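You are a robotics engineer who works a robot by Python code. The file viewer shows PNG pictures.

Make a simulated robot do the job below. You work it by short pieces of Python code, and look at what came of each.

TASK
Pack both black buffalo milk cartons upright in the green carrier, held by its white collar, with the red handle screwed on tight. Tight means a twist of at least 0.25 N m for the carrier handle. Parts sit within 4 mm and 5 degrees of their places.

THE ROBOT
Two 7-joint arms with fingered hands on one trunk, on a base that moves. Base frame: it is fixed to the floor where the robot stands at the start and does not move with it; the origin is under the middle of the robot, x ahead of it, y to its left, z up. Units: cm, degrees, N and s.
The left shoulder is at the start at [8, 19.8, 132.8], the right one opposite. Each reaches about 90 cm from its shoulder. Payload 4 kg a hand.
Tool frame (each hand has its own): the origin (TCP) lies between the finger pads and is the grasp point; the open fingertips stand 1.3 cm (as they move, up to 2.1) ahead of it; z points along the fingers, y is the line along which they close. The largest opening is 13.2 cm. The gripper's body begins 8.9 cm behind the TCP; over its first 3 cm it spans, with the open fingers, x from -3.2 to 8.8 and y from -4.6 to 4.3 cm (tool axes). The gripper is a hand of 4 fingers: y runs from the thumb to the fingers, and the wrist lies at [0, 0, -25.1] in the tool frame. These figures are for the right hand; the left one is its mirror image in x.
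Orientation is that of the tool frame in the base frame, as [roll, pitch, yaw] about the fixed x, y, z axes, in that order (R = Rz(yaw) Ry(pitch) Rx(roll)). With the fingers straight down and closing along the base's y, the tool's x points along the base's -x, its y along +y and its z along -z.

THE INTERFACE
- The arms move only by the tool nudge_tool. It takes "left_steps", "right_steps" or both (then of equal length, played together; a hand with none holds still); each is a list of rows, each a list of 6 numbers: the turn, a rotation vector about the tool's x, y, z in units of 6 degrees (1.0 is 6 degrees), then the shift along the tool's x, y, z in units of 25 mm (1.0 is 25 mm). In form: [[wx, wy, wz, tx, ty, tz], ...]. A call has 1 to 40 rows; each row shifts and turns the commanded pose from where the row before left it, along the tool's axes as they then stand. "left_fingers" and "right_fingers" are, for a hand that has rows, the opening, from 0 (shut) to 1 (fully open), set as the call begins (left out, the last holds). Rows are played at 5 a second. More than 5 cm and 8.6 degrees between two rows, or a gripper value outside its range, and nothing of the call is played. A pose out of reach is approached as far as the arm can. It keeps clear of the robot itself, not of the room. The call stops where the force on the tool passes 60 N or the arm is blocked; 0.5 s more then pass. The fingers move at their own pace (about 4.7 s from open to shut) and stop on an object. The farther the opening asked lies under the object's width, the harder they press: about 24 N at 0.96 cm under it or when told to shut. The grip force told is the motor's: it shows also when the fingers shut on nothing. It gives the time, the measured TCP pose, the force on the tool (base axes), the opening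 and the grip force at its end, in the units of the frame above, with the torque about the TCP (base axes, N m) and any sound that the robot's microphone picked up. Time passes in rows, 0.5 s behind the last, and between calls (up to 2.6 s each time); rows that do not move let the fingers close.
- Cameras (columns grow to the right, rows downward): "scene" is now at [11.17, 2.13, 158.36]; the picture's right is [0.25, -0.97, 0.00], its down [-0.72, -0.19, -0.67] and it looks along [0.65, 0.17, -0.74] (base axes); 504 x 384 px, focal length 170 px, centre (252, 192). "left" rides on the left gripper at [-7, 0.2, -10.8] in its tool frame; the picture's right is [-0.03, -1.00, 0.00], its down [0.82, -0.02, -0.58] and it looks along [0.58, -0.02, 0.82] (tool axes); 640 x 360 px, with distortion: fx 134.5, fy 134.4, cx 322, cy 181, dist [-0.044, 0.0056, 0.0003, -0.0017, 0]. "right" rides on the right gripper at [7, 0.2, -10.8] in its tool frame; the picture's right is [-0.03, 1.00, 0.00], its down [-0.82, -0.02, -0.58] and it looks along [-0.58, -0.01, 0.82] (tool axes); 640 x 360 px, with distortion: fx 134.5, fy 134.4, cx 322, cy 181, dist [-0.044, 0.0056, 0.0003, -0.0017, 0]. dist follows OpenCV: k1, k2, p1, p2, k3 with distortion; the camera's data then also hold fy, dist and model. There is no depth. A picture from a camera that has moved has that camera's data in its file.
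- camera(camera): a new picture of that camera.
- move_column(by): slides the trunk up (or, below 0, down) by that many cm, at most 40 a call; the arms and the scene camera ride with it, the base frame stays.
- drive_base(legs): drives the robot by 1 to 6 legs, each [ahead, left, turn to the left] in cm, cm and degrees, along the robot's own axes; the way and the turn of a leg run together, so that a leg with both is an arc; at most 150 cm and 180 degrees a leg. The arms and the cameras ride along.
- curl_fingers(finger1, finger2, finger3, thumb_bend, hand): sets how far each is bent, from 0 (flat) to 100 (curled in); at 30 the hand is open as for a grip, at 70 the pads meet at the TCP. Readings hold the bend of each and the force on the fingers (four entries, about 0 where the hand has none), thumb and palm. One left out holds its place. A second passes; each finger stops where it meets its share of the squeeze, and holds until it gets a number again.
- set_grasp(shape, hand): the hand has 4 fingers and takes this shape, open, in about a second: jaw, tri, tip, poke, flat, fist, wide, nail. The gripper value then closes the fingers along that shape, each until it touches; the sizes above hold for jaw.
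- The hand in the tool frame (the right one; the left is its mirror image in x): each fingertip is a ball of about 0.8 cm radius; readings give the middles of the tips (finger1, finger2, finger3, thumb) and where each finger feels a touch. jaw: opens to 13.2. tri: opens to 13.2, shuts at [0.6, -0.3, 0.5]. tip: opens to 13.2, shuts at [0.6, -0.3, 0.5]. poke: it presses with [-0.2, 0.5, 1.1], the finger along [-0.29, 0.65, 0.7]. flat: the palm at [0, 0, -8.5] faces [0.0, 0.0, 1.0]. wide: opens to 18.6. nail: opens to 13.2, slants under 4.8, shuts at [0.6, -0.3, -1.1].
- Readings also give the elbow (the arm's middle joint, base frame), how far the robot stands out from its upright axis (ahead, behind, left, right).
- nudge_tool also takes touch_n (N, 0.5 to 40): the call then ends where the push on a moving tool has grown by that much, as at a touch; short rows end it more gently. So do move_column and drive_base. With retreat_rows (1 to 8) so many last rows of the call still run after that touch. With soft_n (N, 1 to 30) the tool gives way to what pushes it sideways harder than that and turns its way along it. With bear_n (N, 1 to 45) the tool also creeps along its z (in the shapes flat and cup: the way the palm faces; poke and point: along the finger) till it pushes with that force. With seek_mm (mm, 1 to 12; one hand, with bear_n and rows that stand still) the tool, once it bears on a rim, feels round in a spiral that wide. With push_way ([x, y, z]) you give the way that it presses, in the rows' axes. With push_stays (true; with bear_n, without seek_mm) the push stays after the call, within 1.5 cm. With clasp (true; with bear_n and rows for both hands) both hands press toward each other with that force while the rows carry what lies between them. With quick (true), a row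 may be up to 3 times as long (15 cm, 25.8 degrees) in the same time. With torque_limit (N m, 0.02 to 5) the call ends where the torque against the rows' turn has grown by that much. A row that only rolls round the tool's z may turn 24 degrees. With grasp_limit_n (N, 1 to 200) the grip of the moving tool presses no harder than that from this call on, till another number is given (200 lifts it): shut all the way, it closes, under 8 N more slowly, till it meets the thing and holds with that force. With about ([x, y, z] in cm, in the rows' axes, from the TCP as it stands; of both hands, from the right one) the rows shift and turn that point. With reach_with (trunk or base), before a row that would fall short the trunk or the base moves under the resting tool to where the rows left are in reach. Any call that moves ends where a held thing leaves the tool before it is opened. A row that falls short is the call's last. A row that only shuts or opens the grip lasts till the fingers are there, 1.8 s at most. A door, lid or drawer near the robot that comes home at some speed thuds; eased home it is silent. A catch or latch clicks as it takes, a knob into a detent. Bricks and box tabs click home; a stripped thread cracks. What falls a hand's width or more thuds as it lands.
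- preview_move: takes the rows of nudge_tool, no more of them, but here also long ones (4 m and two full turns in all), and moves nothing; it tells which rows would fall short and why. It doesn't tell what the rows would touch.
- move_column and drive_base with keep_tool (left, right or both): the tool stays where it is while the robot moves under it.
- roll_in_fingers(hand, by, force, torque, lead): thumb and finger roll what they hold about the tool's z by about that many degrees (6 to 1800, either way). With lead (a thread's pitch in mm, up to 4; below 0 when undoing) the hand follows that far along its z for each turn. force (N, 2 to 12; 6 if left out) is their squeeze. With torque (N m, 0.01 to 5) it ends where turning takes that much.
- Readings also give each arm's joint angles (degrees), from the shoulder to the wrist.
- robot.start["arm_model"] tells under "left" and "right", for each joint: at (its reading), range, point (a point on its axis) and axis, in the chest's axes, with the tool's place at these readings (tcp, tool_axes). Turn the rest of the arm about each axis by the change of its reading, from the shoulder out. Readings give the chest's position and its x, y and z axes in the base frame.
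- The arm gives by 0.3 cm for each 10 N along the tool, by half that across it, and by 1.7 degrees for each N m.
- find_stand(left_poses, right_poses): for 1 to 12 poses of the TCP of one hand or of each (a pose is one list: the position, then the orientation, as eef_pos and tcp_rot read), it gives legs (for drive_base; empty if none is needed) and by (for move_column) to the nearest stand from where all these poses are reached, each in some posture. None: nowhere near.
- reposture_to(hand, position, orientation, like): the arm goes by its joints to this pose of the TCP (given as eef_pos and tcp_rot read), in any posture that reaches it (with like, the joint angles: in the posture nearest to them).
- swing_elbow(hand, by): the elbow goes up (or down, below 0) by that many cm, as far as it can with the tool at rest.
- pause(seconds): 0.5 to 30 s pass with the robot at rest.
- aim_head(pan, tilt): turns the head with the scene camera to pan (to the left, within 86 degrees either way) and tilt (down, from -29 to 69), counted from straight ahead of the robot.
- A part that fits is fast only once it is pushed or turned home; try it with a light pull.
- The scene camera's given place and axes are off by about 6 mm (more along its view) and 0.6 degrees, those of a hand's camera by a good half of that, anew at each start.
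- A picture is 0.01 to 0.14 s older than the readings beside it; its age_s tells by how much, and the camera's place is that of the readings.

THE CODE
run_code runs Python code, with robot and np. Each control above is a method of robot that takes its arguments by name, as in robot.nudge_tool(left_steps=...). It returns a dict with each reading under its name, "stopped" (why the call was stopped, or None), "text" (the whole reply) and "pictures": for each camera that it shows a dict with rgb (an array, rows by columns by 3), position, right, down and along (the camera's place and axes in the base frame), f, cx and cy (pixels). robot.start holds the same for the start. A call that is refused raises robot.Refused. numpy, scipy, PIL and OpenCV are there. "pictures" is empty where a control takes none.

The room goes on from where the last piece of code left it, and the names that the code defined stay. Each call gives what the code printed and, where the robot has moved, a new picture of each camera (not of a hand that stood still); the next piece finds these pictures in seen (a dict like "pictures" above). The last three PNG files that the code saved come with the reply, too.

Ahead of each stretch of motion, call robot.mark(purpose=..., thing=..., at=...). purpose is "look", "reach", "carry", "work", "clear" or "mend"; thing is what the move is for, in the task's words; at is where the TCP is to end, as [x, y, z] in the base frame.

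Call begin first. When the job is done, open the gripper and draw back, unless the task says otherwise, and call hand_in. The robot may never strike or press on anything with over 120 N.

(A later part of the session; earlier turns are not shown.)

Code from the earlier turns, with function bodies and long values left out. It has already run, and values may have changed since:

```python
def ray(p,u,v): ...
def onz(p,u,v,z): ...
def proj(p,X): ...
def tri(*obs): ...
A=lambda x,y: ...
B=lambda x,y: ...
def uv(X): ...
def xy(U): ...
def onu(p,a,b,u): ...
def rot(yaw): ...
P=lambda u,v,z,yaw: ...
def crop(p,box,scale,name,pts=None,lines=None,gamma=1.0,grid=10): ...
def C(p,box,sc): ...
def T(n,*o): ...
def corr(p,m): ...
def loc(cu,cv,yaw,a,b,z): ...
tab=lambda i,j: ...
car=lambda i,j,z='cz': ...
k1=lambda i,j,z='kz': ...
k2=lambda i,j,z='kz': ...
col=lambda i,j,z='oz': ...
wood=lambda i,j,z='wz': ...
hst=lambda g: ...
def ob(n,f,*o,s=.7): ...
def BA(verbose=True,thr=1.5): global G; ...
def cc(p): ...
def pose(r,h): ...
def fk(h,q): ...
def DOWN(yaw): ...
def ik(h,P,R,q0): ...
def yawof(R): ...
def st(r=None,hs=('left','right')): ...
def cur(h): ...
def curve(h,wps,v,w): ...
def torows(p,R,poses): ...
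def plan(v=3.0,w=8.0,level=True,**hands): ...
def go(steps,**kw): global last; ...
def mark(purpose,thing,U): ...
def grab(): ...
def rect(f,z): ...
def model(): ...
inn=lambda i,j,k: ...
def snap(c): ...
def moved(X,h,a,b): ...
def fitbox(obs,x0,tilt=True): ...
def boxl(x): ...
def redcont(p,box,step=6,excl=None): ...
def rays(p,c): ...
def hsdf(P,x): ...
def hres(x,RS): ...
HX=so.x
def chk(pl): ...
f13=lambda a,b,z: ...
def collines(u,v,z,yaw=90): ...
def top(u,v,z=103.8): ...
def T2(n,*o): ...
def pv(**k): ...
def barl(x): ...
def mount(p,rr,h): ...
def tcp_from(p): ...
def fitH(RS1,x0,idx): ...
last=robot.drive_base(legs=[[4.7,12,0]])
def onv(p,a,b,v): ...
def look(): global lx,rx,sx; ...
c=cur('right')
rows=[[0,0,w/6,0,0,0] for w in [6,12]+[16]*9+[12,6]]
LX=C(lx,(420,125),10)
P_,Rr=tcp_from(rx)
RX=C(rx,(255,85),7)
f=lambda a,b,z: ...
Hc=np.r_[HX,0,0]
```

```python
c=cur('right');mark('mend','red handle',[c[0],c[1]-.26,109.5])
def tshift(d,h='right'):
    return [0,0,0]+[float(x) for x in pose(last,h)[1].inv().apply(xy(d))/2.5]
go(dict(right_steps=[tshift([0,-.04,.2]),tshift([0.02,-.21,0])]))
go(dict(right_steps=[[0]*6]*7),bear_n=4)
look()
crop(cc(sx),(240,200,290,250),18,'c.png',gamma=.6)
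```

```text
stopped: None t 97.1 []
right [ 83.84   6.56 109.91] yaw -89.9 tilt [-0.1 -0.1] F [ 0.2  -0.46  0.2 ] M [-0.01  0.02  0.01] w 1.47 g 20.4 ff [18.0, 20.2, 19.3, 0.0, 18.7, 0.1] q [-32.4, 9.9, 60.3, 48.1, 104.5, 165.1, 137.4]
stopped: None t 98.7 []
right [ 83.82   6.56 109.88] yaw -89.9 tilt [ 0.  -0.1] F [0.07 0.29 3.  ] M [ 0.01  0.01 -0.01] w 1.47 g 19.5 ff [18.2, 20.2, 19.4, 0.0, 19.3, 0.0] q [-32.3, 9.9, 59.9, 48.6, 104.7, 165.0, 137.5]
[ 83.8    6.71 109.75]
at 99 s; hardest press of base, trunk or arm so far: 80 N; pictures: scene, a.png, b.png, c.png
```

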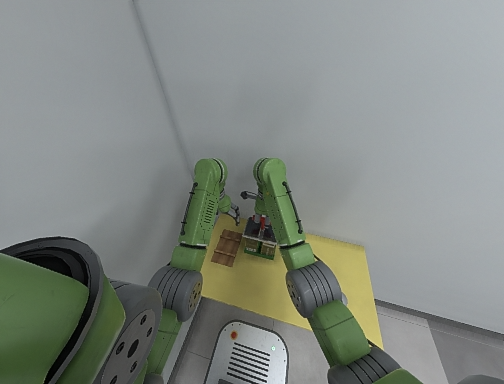

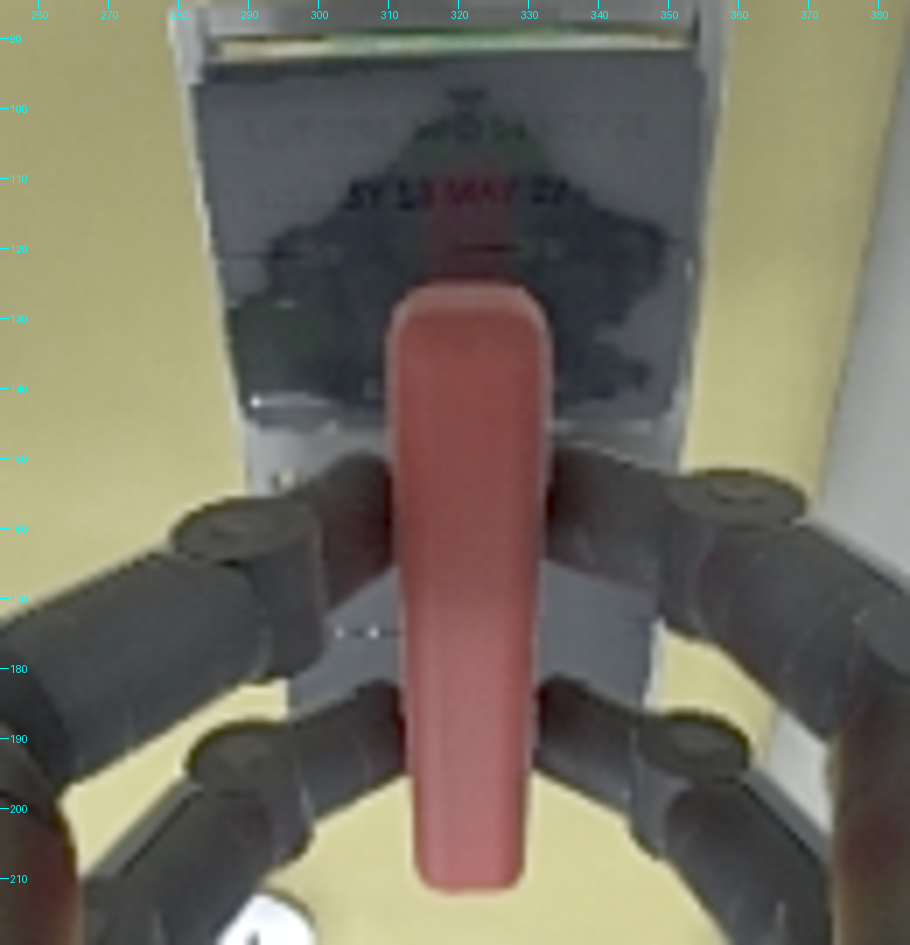

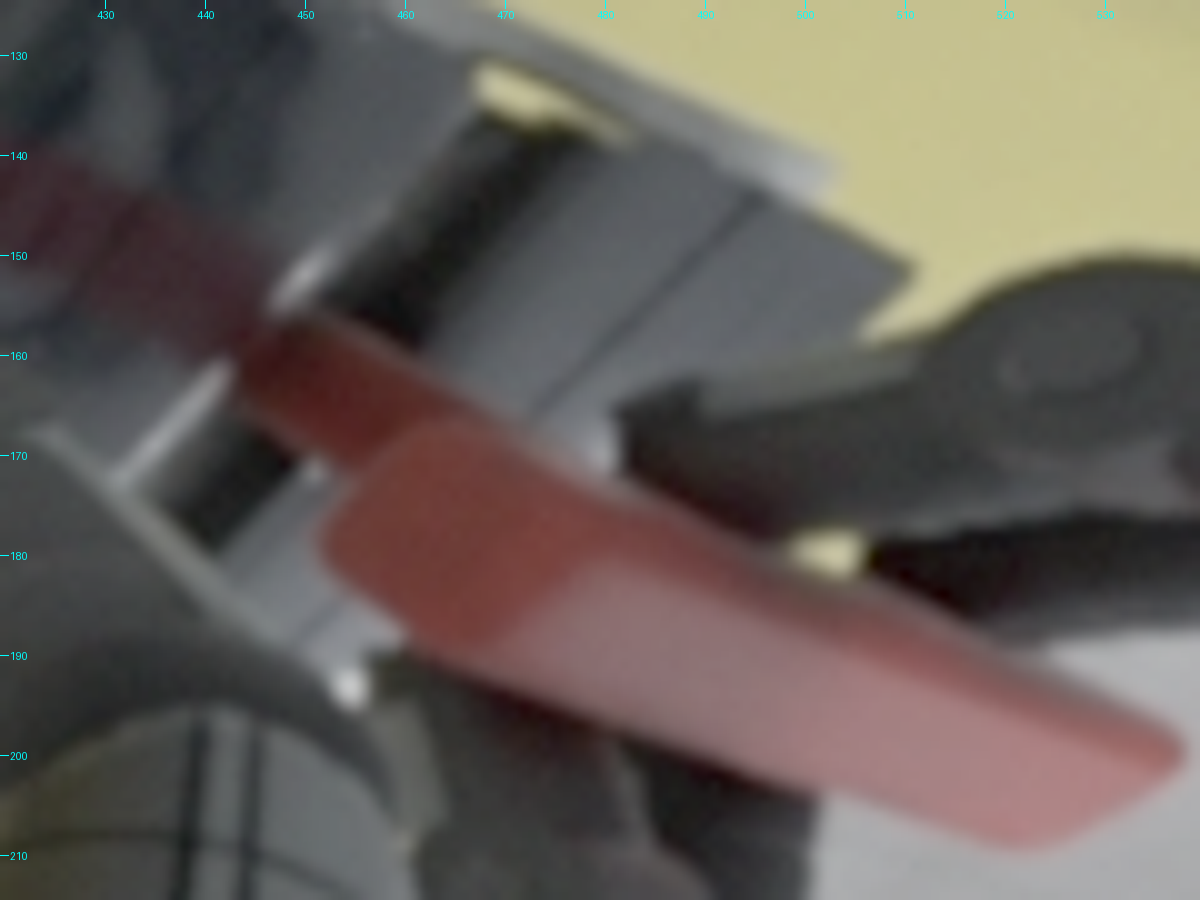

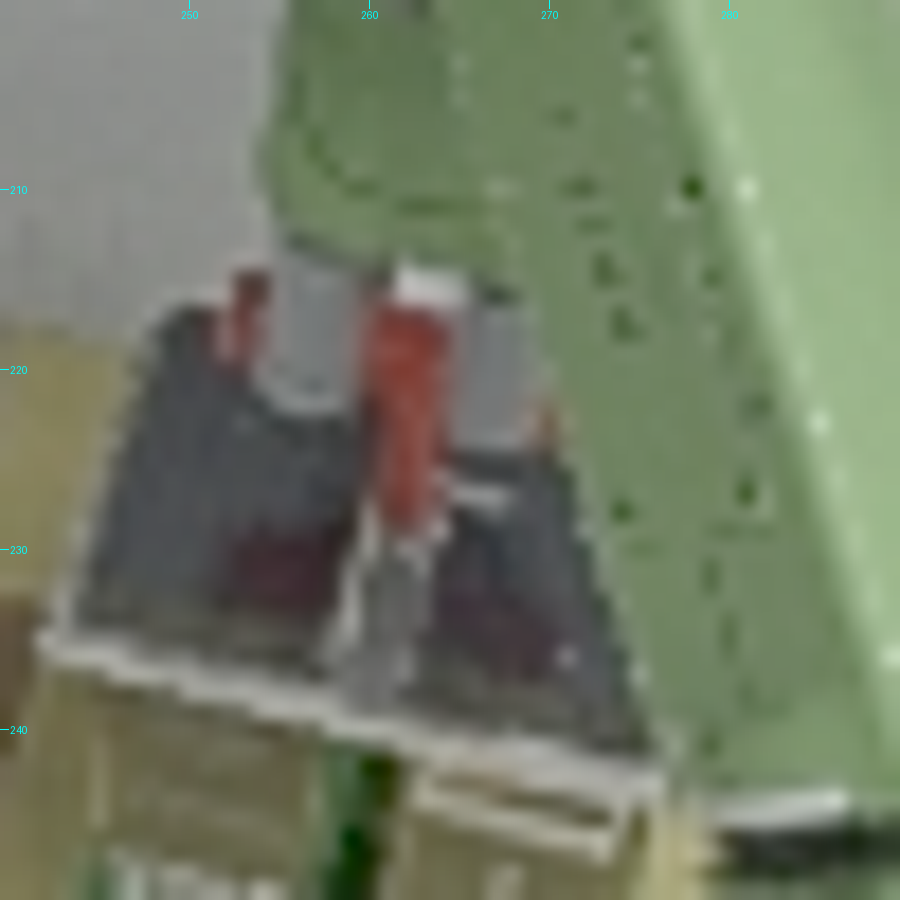

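```python
keep=dict(s=sx,r=rx,l=lx)
go(dict(right_steps=[[0]*6]*3),bear_n=8,seek_mm=2.5)
print([l for l in last['text'].split('\n') if not l.startswith(('left_','right_'))])
look()
crop(cc(sx),(240,200,290,250),18,'c.png',gamma=.6)
```

```text
stopped: stopped in row 3 (right hand): it sank and bears again, or is held from two sides; the commanded pose is now the measured one t 104.5 []
right [ 83.7    6.28 108.75] yaw -89.8 tilt [0.2 0.5] F [-2.88 -0.85  1.9 ] M [-0.05  0.05  0.04] w 1.48 g 19.9 ff [18.0, 19.7, 20.3, 0.1, 20.1, 0.0] q [-32.0, 9.6, 56.6, 52.3, 106.4, 163.6, 138.6]
['time_s: 104.5', "right joints allow a turn about the tool's z of: [30.0, -340.0]", 'the right tool went since the first touch: [0.01, -0.28, -1.02]', 'trunk travel left (down, up): [-83.7, 0.3]', 'robot x, y, heading: [33.98, 7.98, 14.2]', 'stands out: [55.0, 27.5, 30.9, 29.1]', 'chest position: [33.96, 8.08, 142.67]', 'chest axes: [[0.9697, 0.2444, -0.0011], [-0.2444, 0.9697, -0.0003], [0.0009, 0.0006, 1.0]]', 'head pan, tilt: [14.6, 47.8]', 'hardest press of base, trunk or arm so far: 80 N', 'stops so far: 2', 'stopped in row 3 (right hand): it sank and bears again, or is held from two sides; the commanded pose is now the measured one']
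[ 83.66   6.37 108.83]
at 105 s; hardest press of base, trunk or arm so far: 80 N; pictures: scene, right, a.png, b.png, c.png
```

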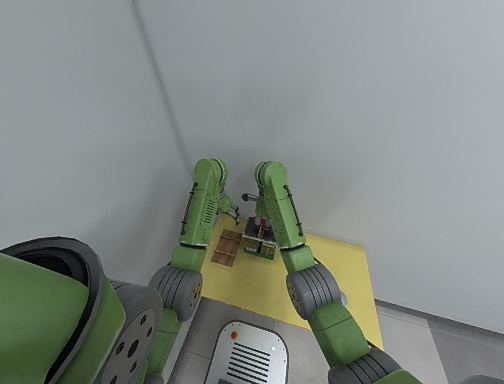

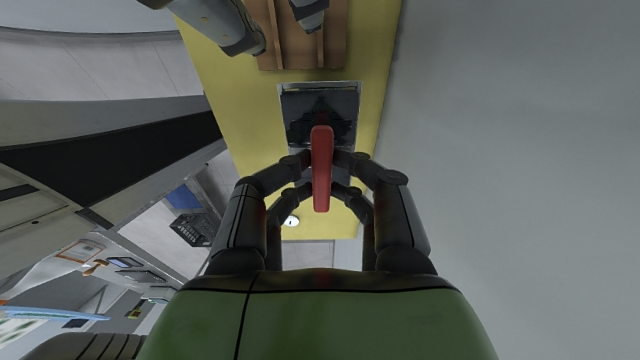

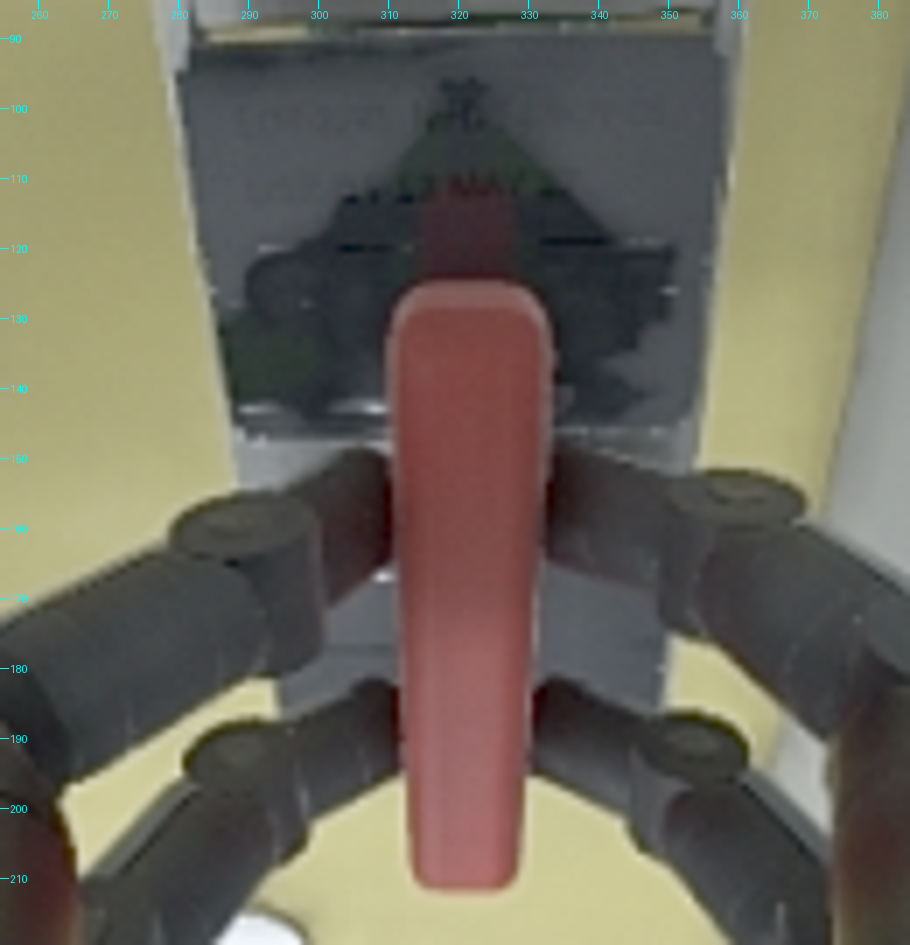

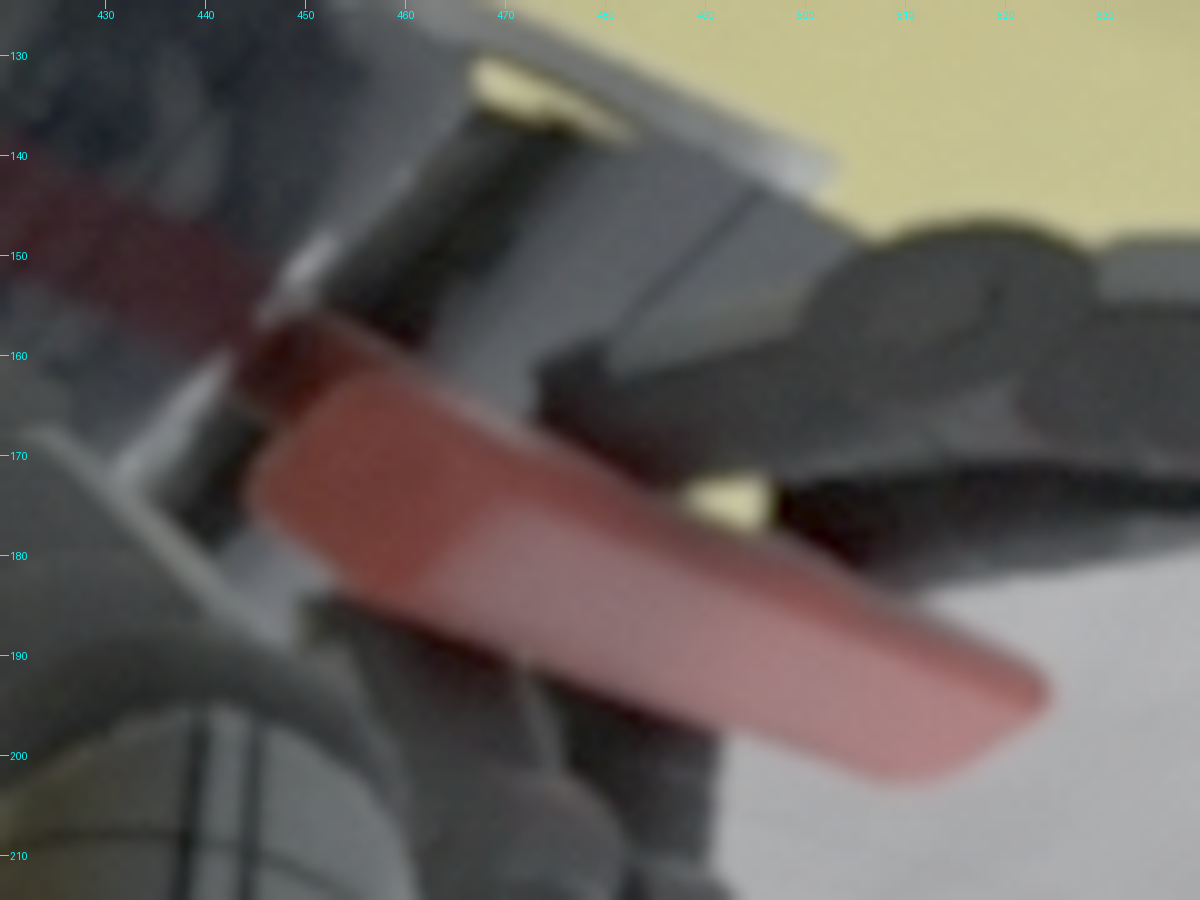

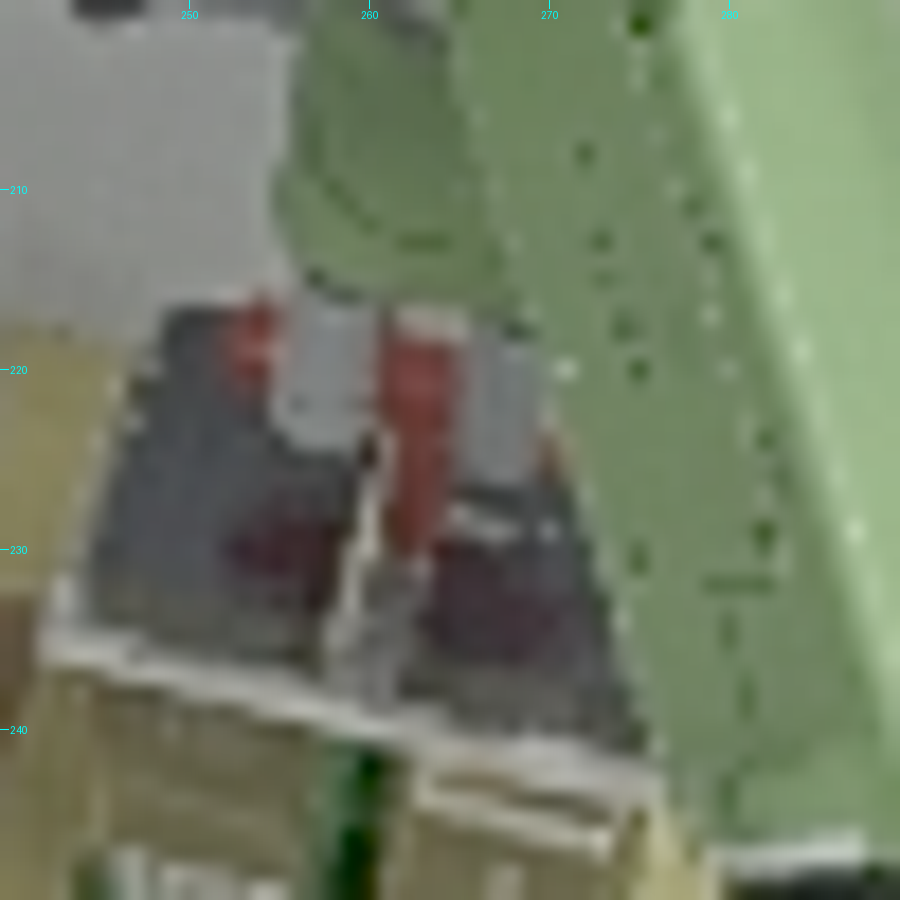

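```python
P_,Rr=tcp_from(rx);print(np.degrees(uv(Rr.apply([0,0,1]))[:2]))
R_=pose(last,'right')[1]
zz=(R_.apply([0,0,1])+Rr.apply([0,0,1]))/2
w=R_.inv().apply(np.cross(zz,[0,0,-1]))*57.3
row0=[float(x) for x in w/6]+tshift([-.07,-.02,.03])[3:]
def roll(a,top=18):
    n=int(np.ceil(abs(a)/top))+2;wt=np.ones(n);wt[[0,-1]]=.33;wt[[1,-2]]=.67;wt*=a/wt.sum()
    return [[0,0,float(x)/6,0,0,0] for x in wt]
rows=[row0]+roll(-290)
print(row0,robot.preview_move(right_steps=rows)['text'].split('\n')[0])
chk(dict(right_steps=rows))
c=cur('right');mark('work','red handle',[c[0],c[1],108.2])
go(dict(right_steps=rows),about=[.07,0,6.5],torque_limit=.18)
look()
```

```text
[0.06 0.46]
[0.02161596917224623, -0.07963520280812583, -8.9339572535744e-05, -0.007797193703597448, -0.02798545693741436, -0.0121662636151247] every row is in reach
stopped: None t 109.3 []
right [ 83.76   6.43 108.8 ] yaw -159.6 tilt [ 0.07 -0.19] F [ 1.99 -0.69 -0.1 ] M [ 0.   -0.07  0.02] w 1.4 g 20.3 ff [19.0, 18.3, 18.5, 0.1, 18.9, 0.0] q [-32.4, 4.1, 91.3, 7.4, 133.6, 128.8, -123.8]
[ 83.66   6.56 108.82]
at 109 s; hardest press of base, trunk or arm so far: 80 N; pictures: scene, right, a.png, b.png
```

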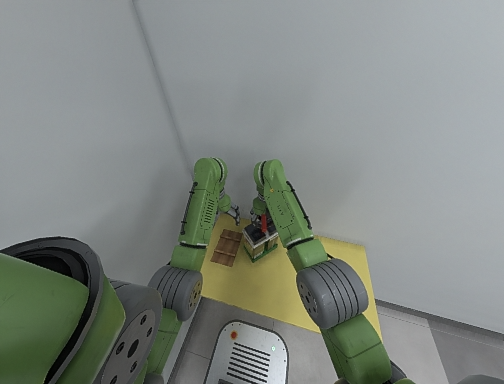

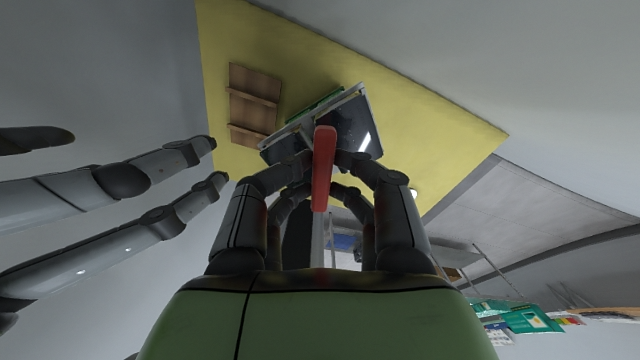

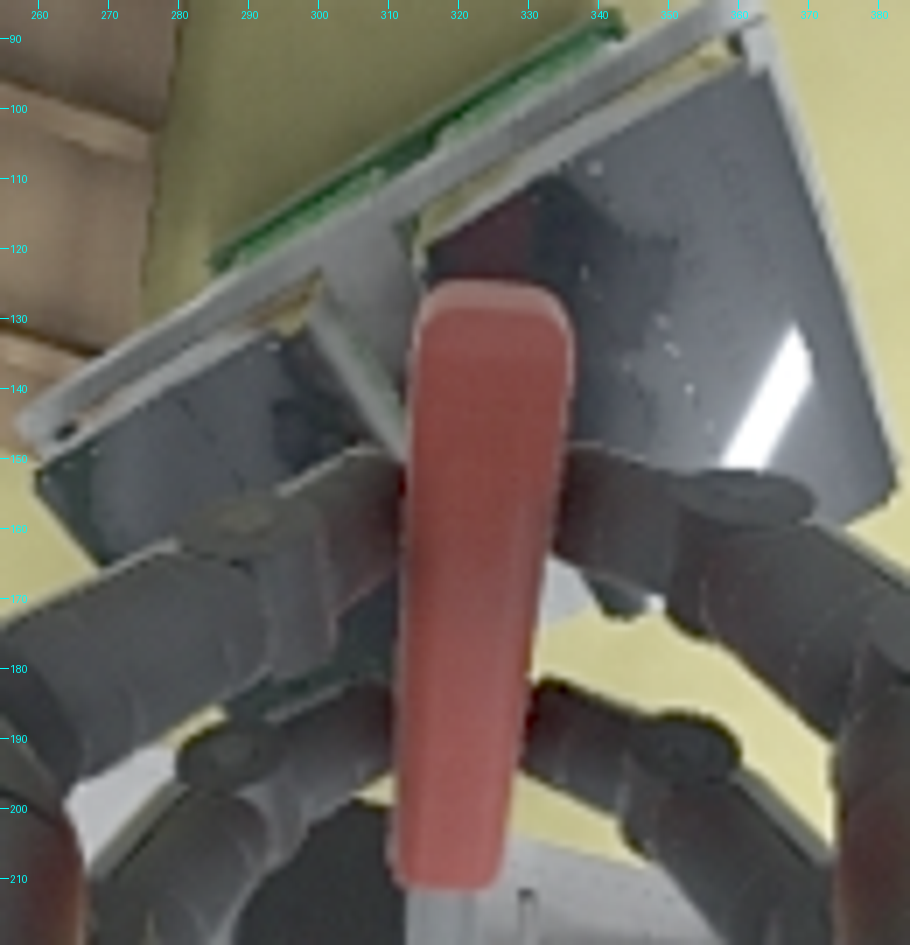

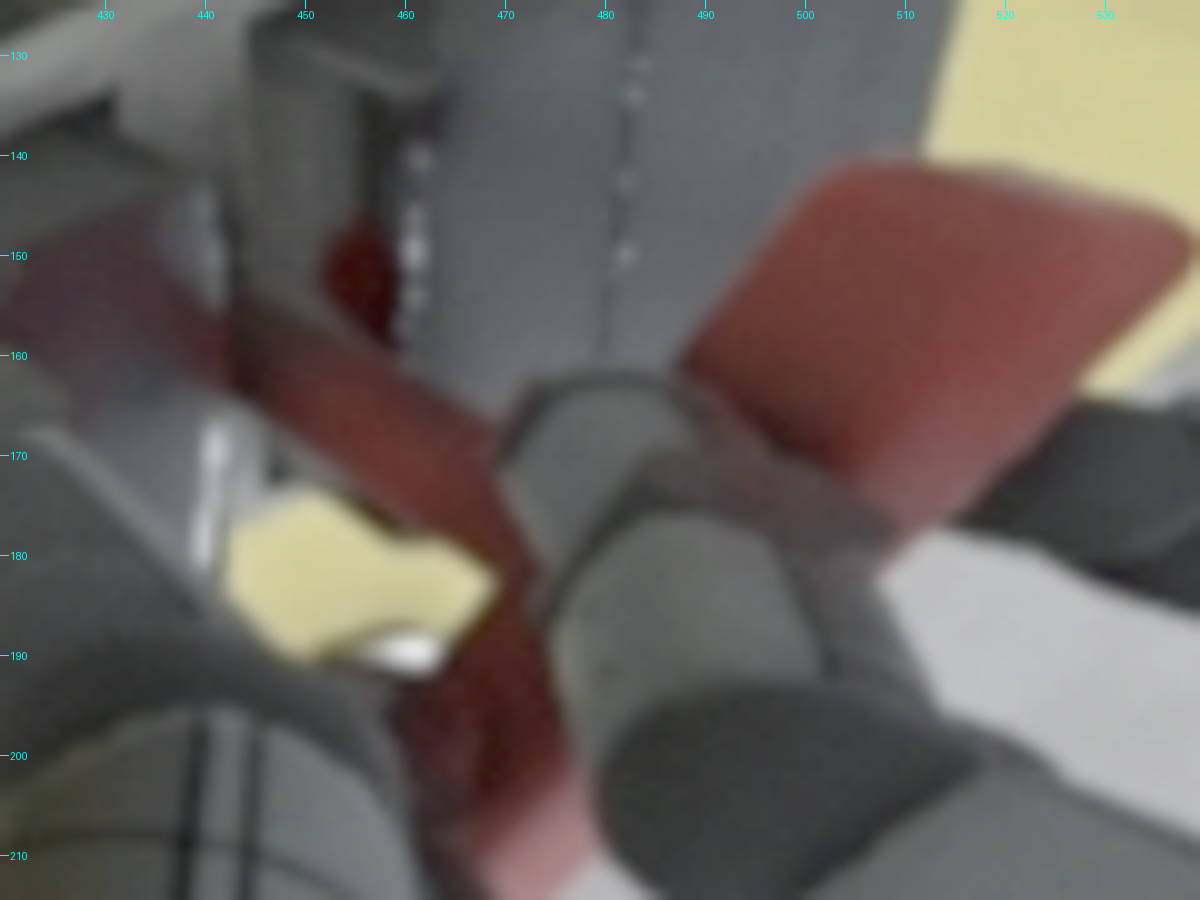

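```python
print(last['text'])
crop(cc(sx),(205,195,295,280),11,'a.png',gamma=.6)
crop(cc(lx),(270,40,570,240),4,'b.png',gamma=.6)
P_,Rr=tcp_from(rx)
RX=C(rx,(255,85),7);f=lambda a,b,z:uv(onz(cc(rx),*RX(a,b)[1:],z))
a,b=f(207,262,86.6),f(612,8,86.6);print(a,b,np.degrees(np.arctan2(b[0]-a[0],a[1]-b[1])),np.linalg.norm(a-b))
n=np.array([(a-b)[1],-(a-b)[0],0])/np.linalg.norm(a-b);print((a+b)/2-4.45*n)
```

```text
time_s: 109.3
left_eef_pos: [72.41, 41.2, 109.03]
left_tcp_rot: [179.9, -0.1, -151.2]
left_ft_force: [0.5, -0.2, -0.7]
left_moment: [0.01, -0.01, 0.01]
left_grip_width: 11.21
left_gripper_force: 0.1
left_shape: jaw
left_bend: [36.0, 36.0, 36.0, 37.0]
left_finger forces: [0.0, 0.1, 0.0, 0.0, 0.0, 0.1]
left_fingertips: [[-1.85, 6.39, 0.65], [1.81, 6.37, 0.62], [1.81, -6.55, 0.48], [-1.77, -6.52, 0.46]]
left_joint angles: [4.4, -29.9, 94.6, 51.7, 111.7, 157.4, -148.2]
left_elbow: [44.83, 32.09, 123.96]
right_eef_pos: [79.9, 25.95, 108.8]
right_tcp_rot: [179.8, 0.0, 34.0]
right_ft_force: [2.1, -0.2, -0.1]
right_moment: [0.02, -0.07, 0.02]
right_grip_width: 1.4
right_gripper_force: 20.3
right_shape: jaw
right_bend: [66.0, 68.0, 65.0, 66.0]
right_finger forces: [19.0, 18.3, 18.5, 0.1, 18.9, 0.0]
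right_fingertips: [[1.83, 1.61, 0.38], [-1.77, 1.23, 0.35], [-1.74, -1.57, 0.47], [1.86, -1.25, 0.37]]
right_touch: [[1.88, 1.12, 0.5], [-1.79, 0.73, 0.39], [-1.97, -1.13, 0.51], [1.87, -0.71, 0.39]]
right_joint angles: [-32.4, 4.1, 91.3, 7.4, 133.6, 128.8, -123.8]
right_elbow: [58.68, 3.63, 130.89]
right joints allow a turn about the tool's z of: [320.0, -50.0]
trunk travel left (down, up): [-83.7, 0.3]
robot x, y, heading: [33.99, 7.98, 14.2]
stands out: [58.3, 27.5, 30.9, 29.0]
chest position: [33.97, 8.24, 142.37]
chest axes: [[0.9697, 0.2444, -0.0022], [-0.2444, 0.9697, -0.0007], [0.0019, 0.0012, 1.0]]
head pan, tilt: [14.6, 47.8]
hardest press of base, trunk or arm so far: 80 N
stops so far: 2
[81.32 14.99 86.6 ] [92.17  5.18 86.6 ] 47.856055414741526 14.625404807552975
[83.76  6.78 86.6 ]
at 109 s; hardest press of base, trunk or arm so far: 80 N; pictures: a.png, b.png
```

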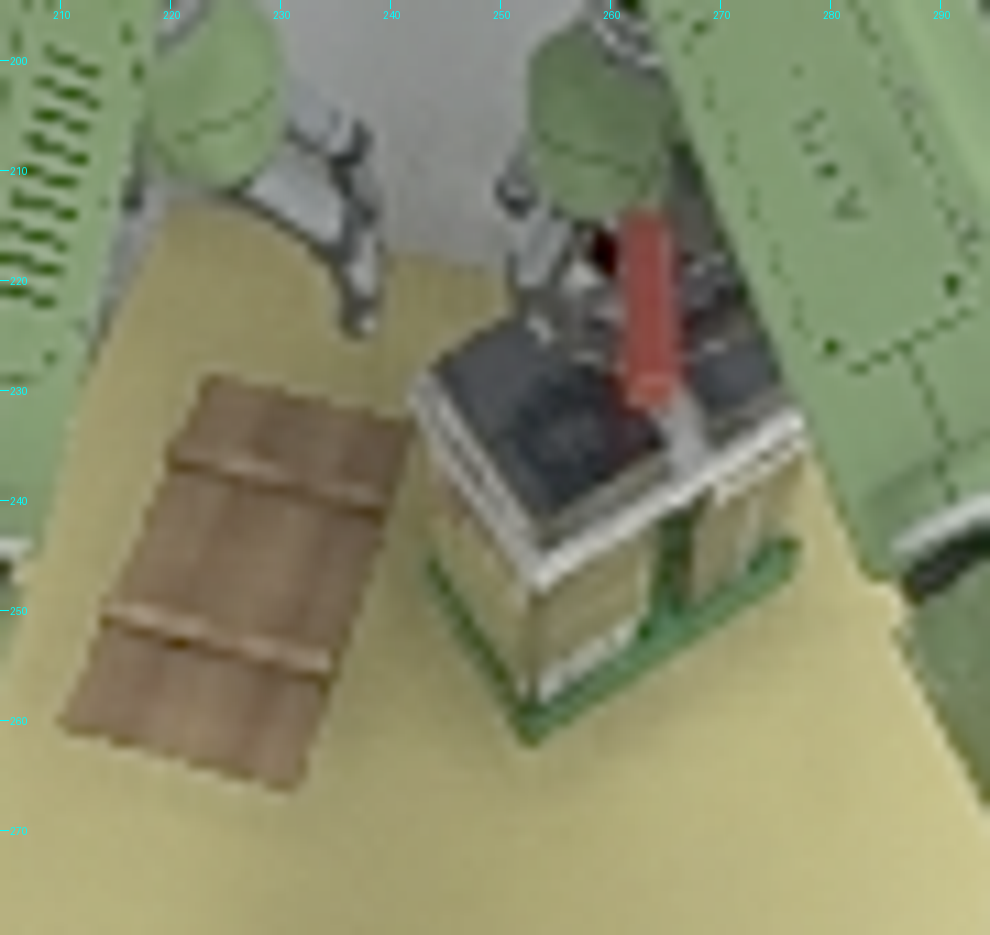

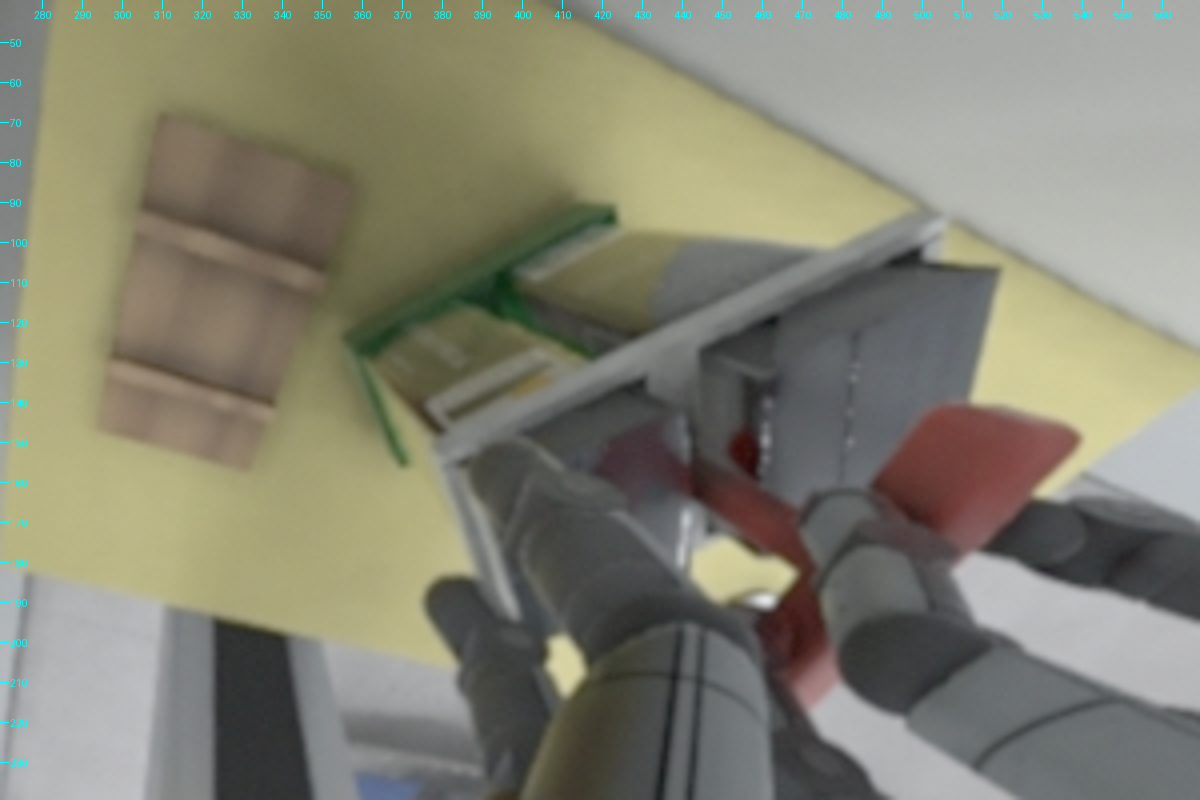

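```python
def info():
    print([l for l in last['text'].split('\n') if not l.startswith(('left_','right_','chest','head','stands','robot x','trunk'))])
def look2():
    global sx,rx,lx
    sx,rx,lx=snap('scene'),snap('right'),snap('left')
    P_,Rr=tcp_from(rx);print(uv(P_),last['right_fingertips'])
    HIST.append((last,sx,rx,lx))
    crop(cc(lx),(340,70,570,240),5,'b.png',gamma=.6)
HIST=[(last,sx,rx,lx)]
rows=[tshift([.05,0,0])]+roll(110,12)
chk(dict(right_steps=rows))
go(dict(right_steps=rows),about=[.07,0,6.5],bear_n=4,torque_limit=.15)
info();look2()
```

```text
stopped: None t 112.2 []
right [ 83.86   6.6  108.7 ] yaw 90.5 tilt [ 0.2 -0.1] F [2.52 0.21 3.8 ] M [-0.02  0.03  0.03] w 1.43 g 19.8 ff [18.9, 18.1, 19.0, 0.0, 19.4, 0.1] q [-32.4, 4.7, 75.2, 31.5, 122.6, 144.2, -24.8]
['time_s: 112.2', "right joints allow a turn about the tool's z of: [210.0, -160.0]", 'hardest press of base, trunk or arm so far: 80 N', 'stops so far: 2']
[ 83.7    6.6  108.76] [[1.72, 1.5, 0.47], [-1.77, 1.23, 0.35], [-1.78, -1.52, 0.46], [1.86, -1.25, 0.37]]
at 112 s; hardest press of base, trunk or arm so far: 80 N; pictures: scene, right, b.png
```

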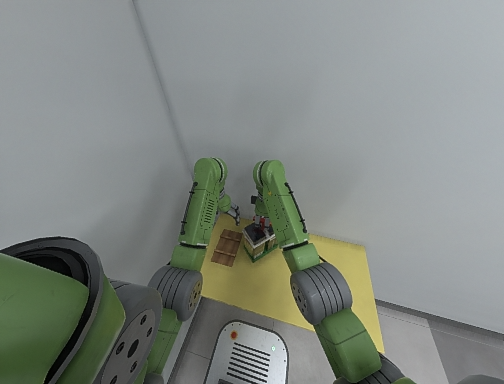

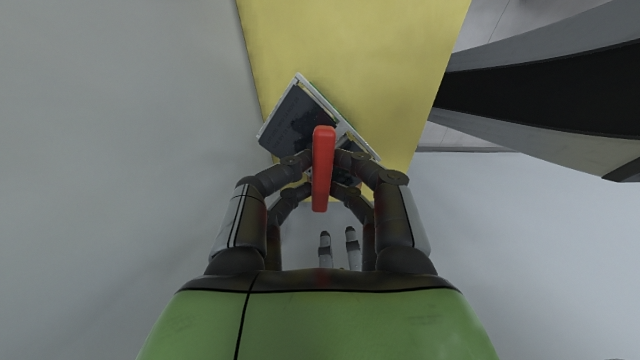

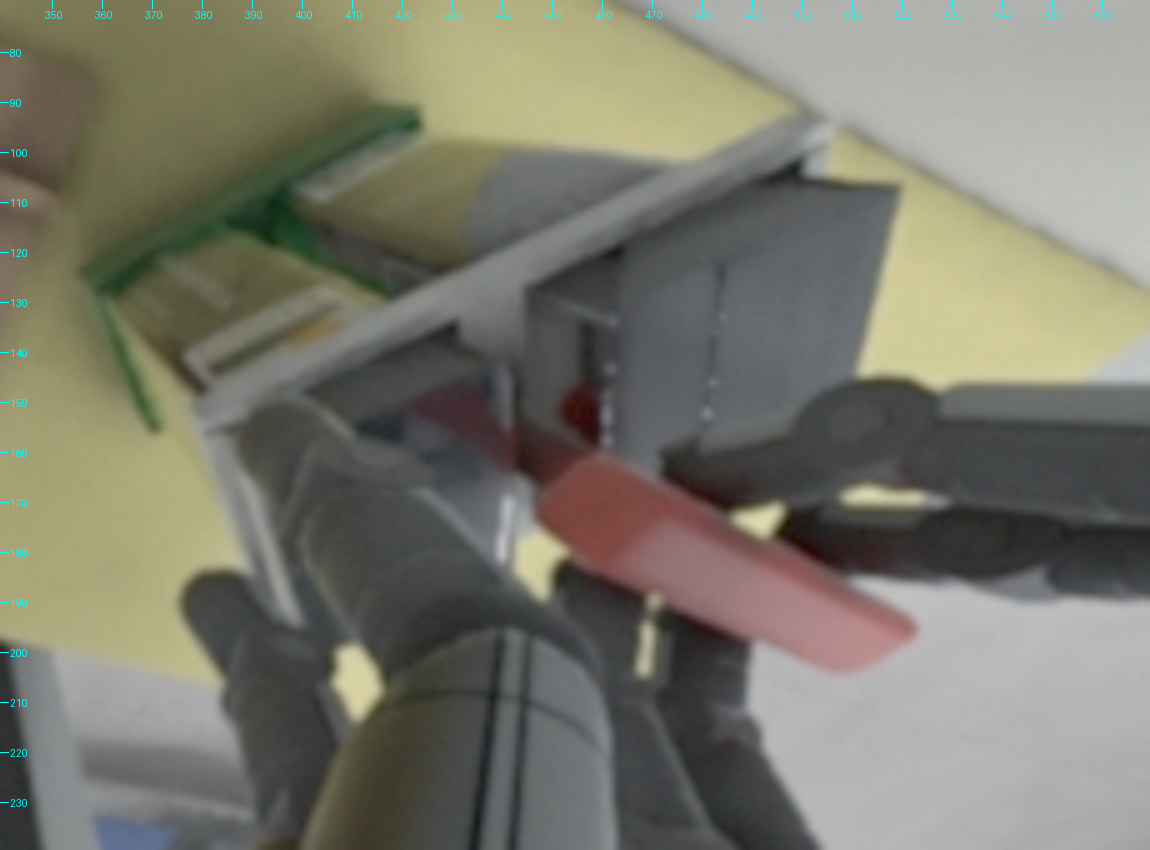

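```python
rows=[tshift([.06,0,0])]+roll(190,15)
chk(dict(right_steps=rows))
go(dict(right_steps=rows),about=[.04,0,6.5],bear_n=4,torque_limit=.15)
info();look2()
```

```text
stopped: None t 115.8 []
right [ 83.87   6.38 108.73] yaw -99.8 tilt [0.12 0.08] F [-1.75 -2.15  3.1 ] M [0.05 0.02 0.06] w 1.4 g 19.7 ff [18.8, 17.7, 19.0, 0.0, 18.5, 0.1] q [-32.1, 10.1, 56.7, 51.7, 104.7, 165.2, 147.1]
['time_s: 115.8', "right joints allow a turn about the tool's z of: [20.0, -350.0]", 'hardest press of base, trunk or arm so far: 80 N', 'stops so far: 2']
[ 83.75   6.49 108.66] [[1.72, 1.5, 0.47], [-1.84, 1.26, 0.43], [-1.78, -1.52, 0.46], [1.86, -1.25, 0.37]]
at 116 s; hardest press of base, trunk or arm so far: 80 N; pictures: scene, right, b.png
```

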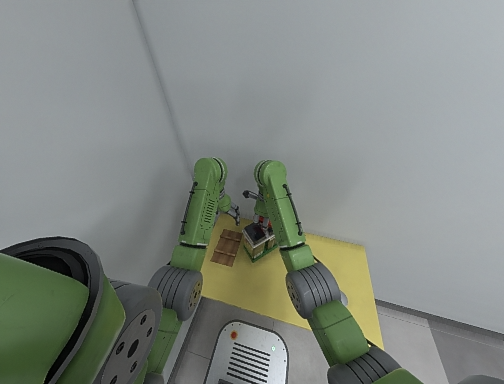

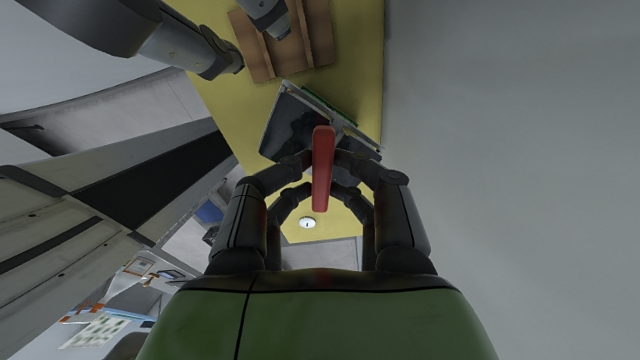

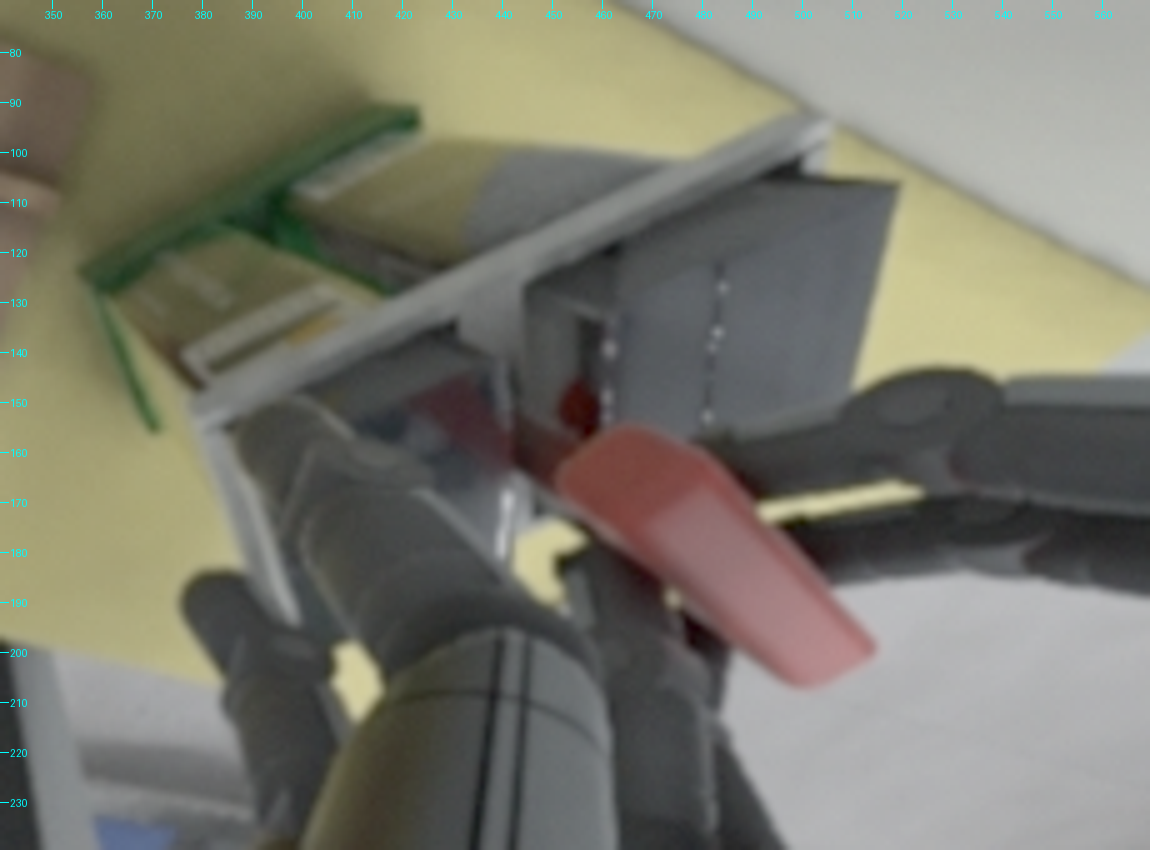

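```python
go(chk(dict(right_steps=[[0,0,5.5/6,0,0,0]]*2)),about=[.04,0,6.5],bear_n=3,torque_limit=.15)
go(dict(right_steps=[[0]*6]),right_fingers=.27)
rows=[[0,0,0,.02,0,-1.2/2.5],[0,0,0,.01,0,-1.6/2.5]]+roll(-356,23)
print(robot.preview_move(right_steps=rows+[[0,0,0,0,0,1.1]])['text'].split('\n')[0])
chk(dict(right_steps=rows+[[0,0,0,0,0,1.1]]))
go(dict(right_steps=rows))
info();look2()
P_,Rr=tcp_from(rx)
Hc=HX.copy();Hc[:4]=[83.8,6.5,65,108.2]
fitH([rays(rx,redcont(rx,(290,100,360,230),step=4))],Hc,[0,1,2])
crop(cc(rx),(255,85,385,220),7,'a.png',gamma=.6)
```

```text
stopped: None t 116.7 []
right [ 83.84   6.38 108.73] yaw -110.9 tilt [-0.06  0.13] F [-0.11 -2.14  3.5 ] M [ 0.01 -0.03  0.04] w 1.4 g 20.3 ff [19.0, 17.9, 18.8, 0.0, 18.3, 0.0] q [-32.1, 10.0, 56.7, 51.8, 104.7, 165.2, 158.1]
stopped: None t 117.9 []
right [ 83.87   6.51 108.75] yaw -110.8 tilt [-0.06  0.13] F [-0.43 -0.51  0.3 ] M [0.01 0.01 0.02] w 3.64 g 0.0 ff [0.0, 0.1, 0.0, 0.0, 0.1, 0.1] q [-32.2, 10.1, 56.5, 51.9, 104.7, 165.1, 158.2]
every row is in reach
stopped: None t 122.6 []
right [ 83.92   6.48 111.47] yaw -114.8 tilt [-0.05  0.13] F [0.24 0.15 0.7 ] M [-0.   -0.01 -0.03] w 3.61 g 0.1 ff [0.1, 0.1, 0.0, 0.0, 0.0, 0.1] q [-32.2, 7.5, 92.5, 5.9, 130.4, 134.0, -172.0]
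['time_s: 122.6', "right joints allow a turn about the tool's z of: [360.0, 0.0]", 'hardest press of base, trunk or arm so far: 80 N', 'stops so far: 2']
[ 83.92   6.73 111.43] [[1.8, 2.66, 0.5], [-1.79, 2.6, 0.66], [-1.78, -2.59, 0.58], [1.88, -2.53, 0.49]]
[ 83.57   6.49  65.04 108.2    4.47   0.84   1.02   0.5    0.53   5.76] 0.023827064704390406
at 123 s; hardest press of base, trunk or arm so far: 80 N; pictures: scene, right, b.png, a.png
```

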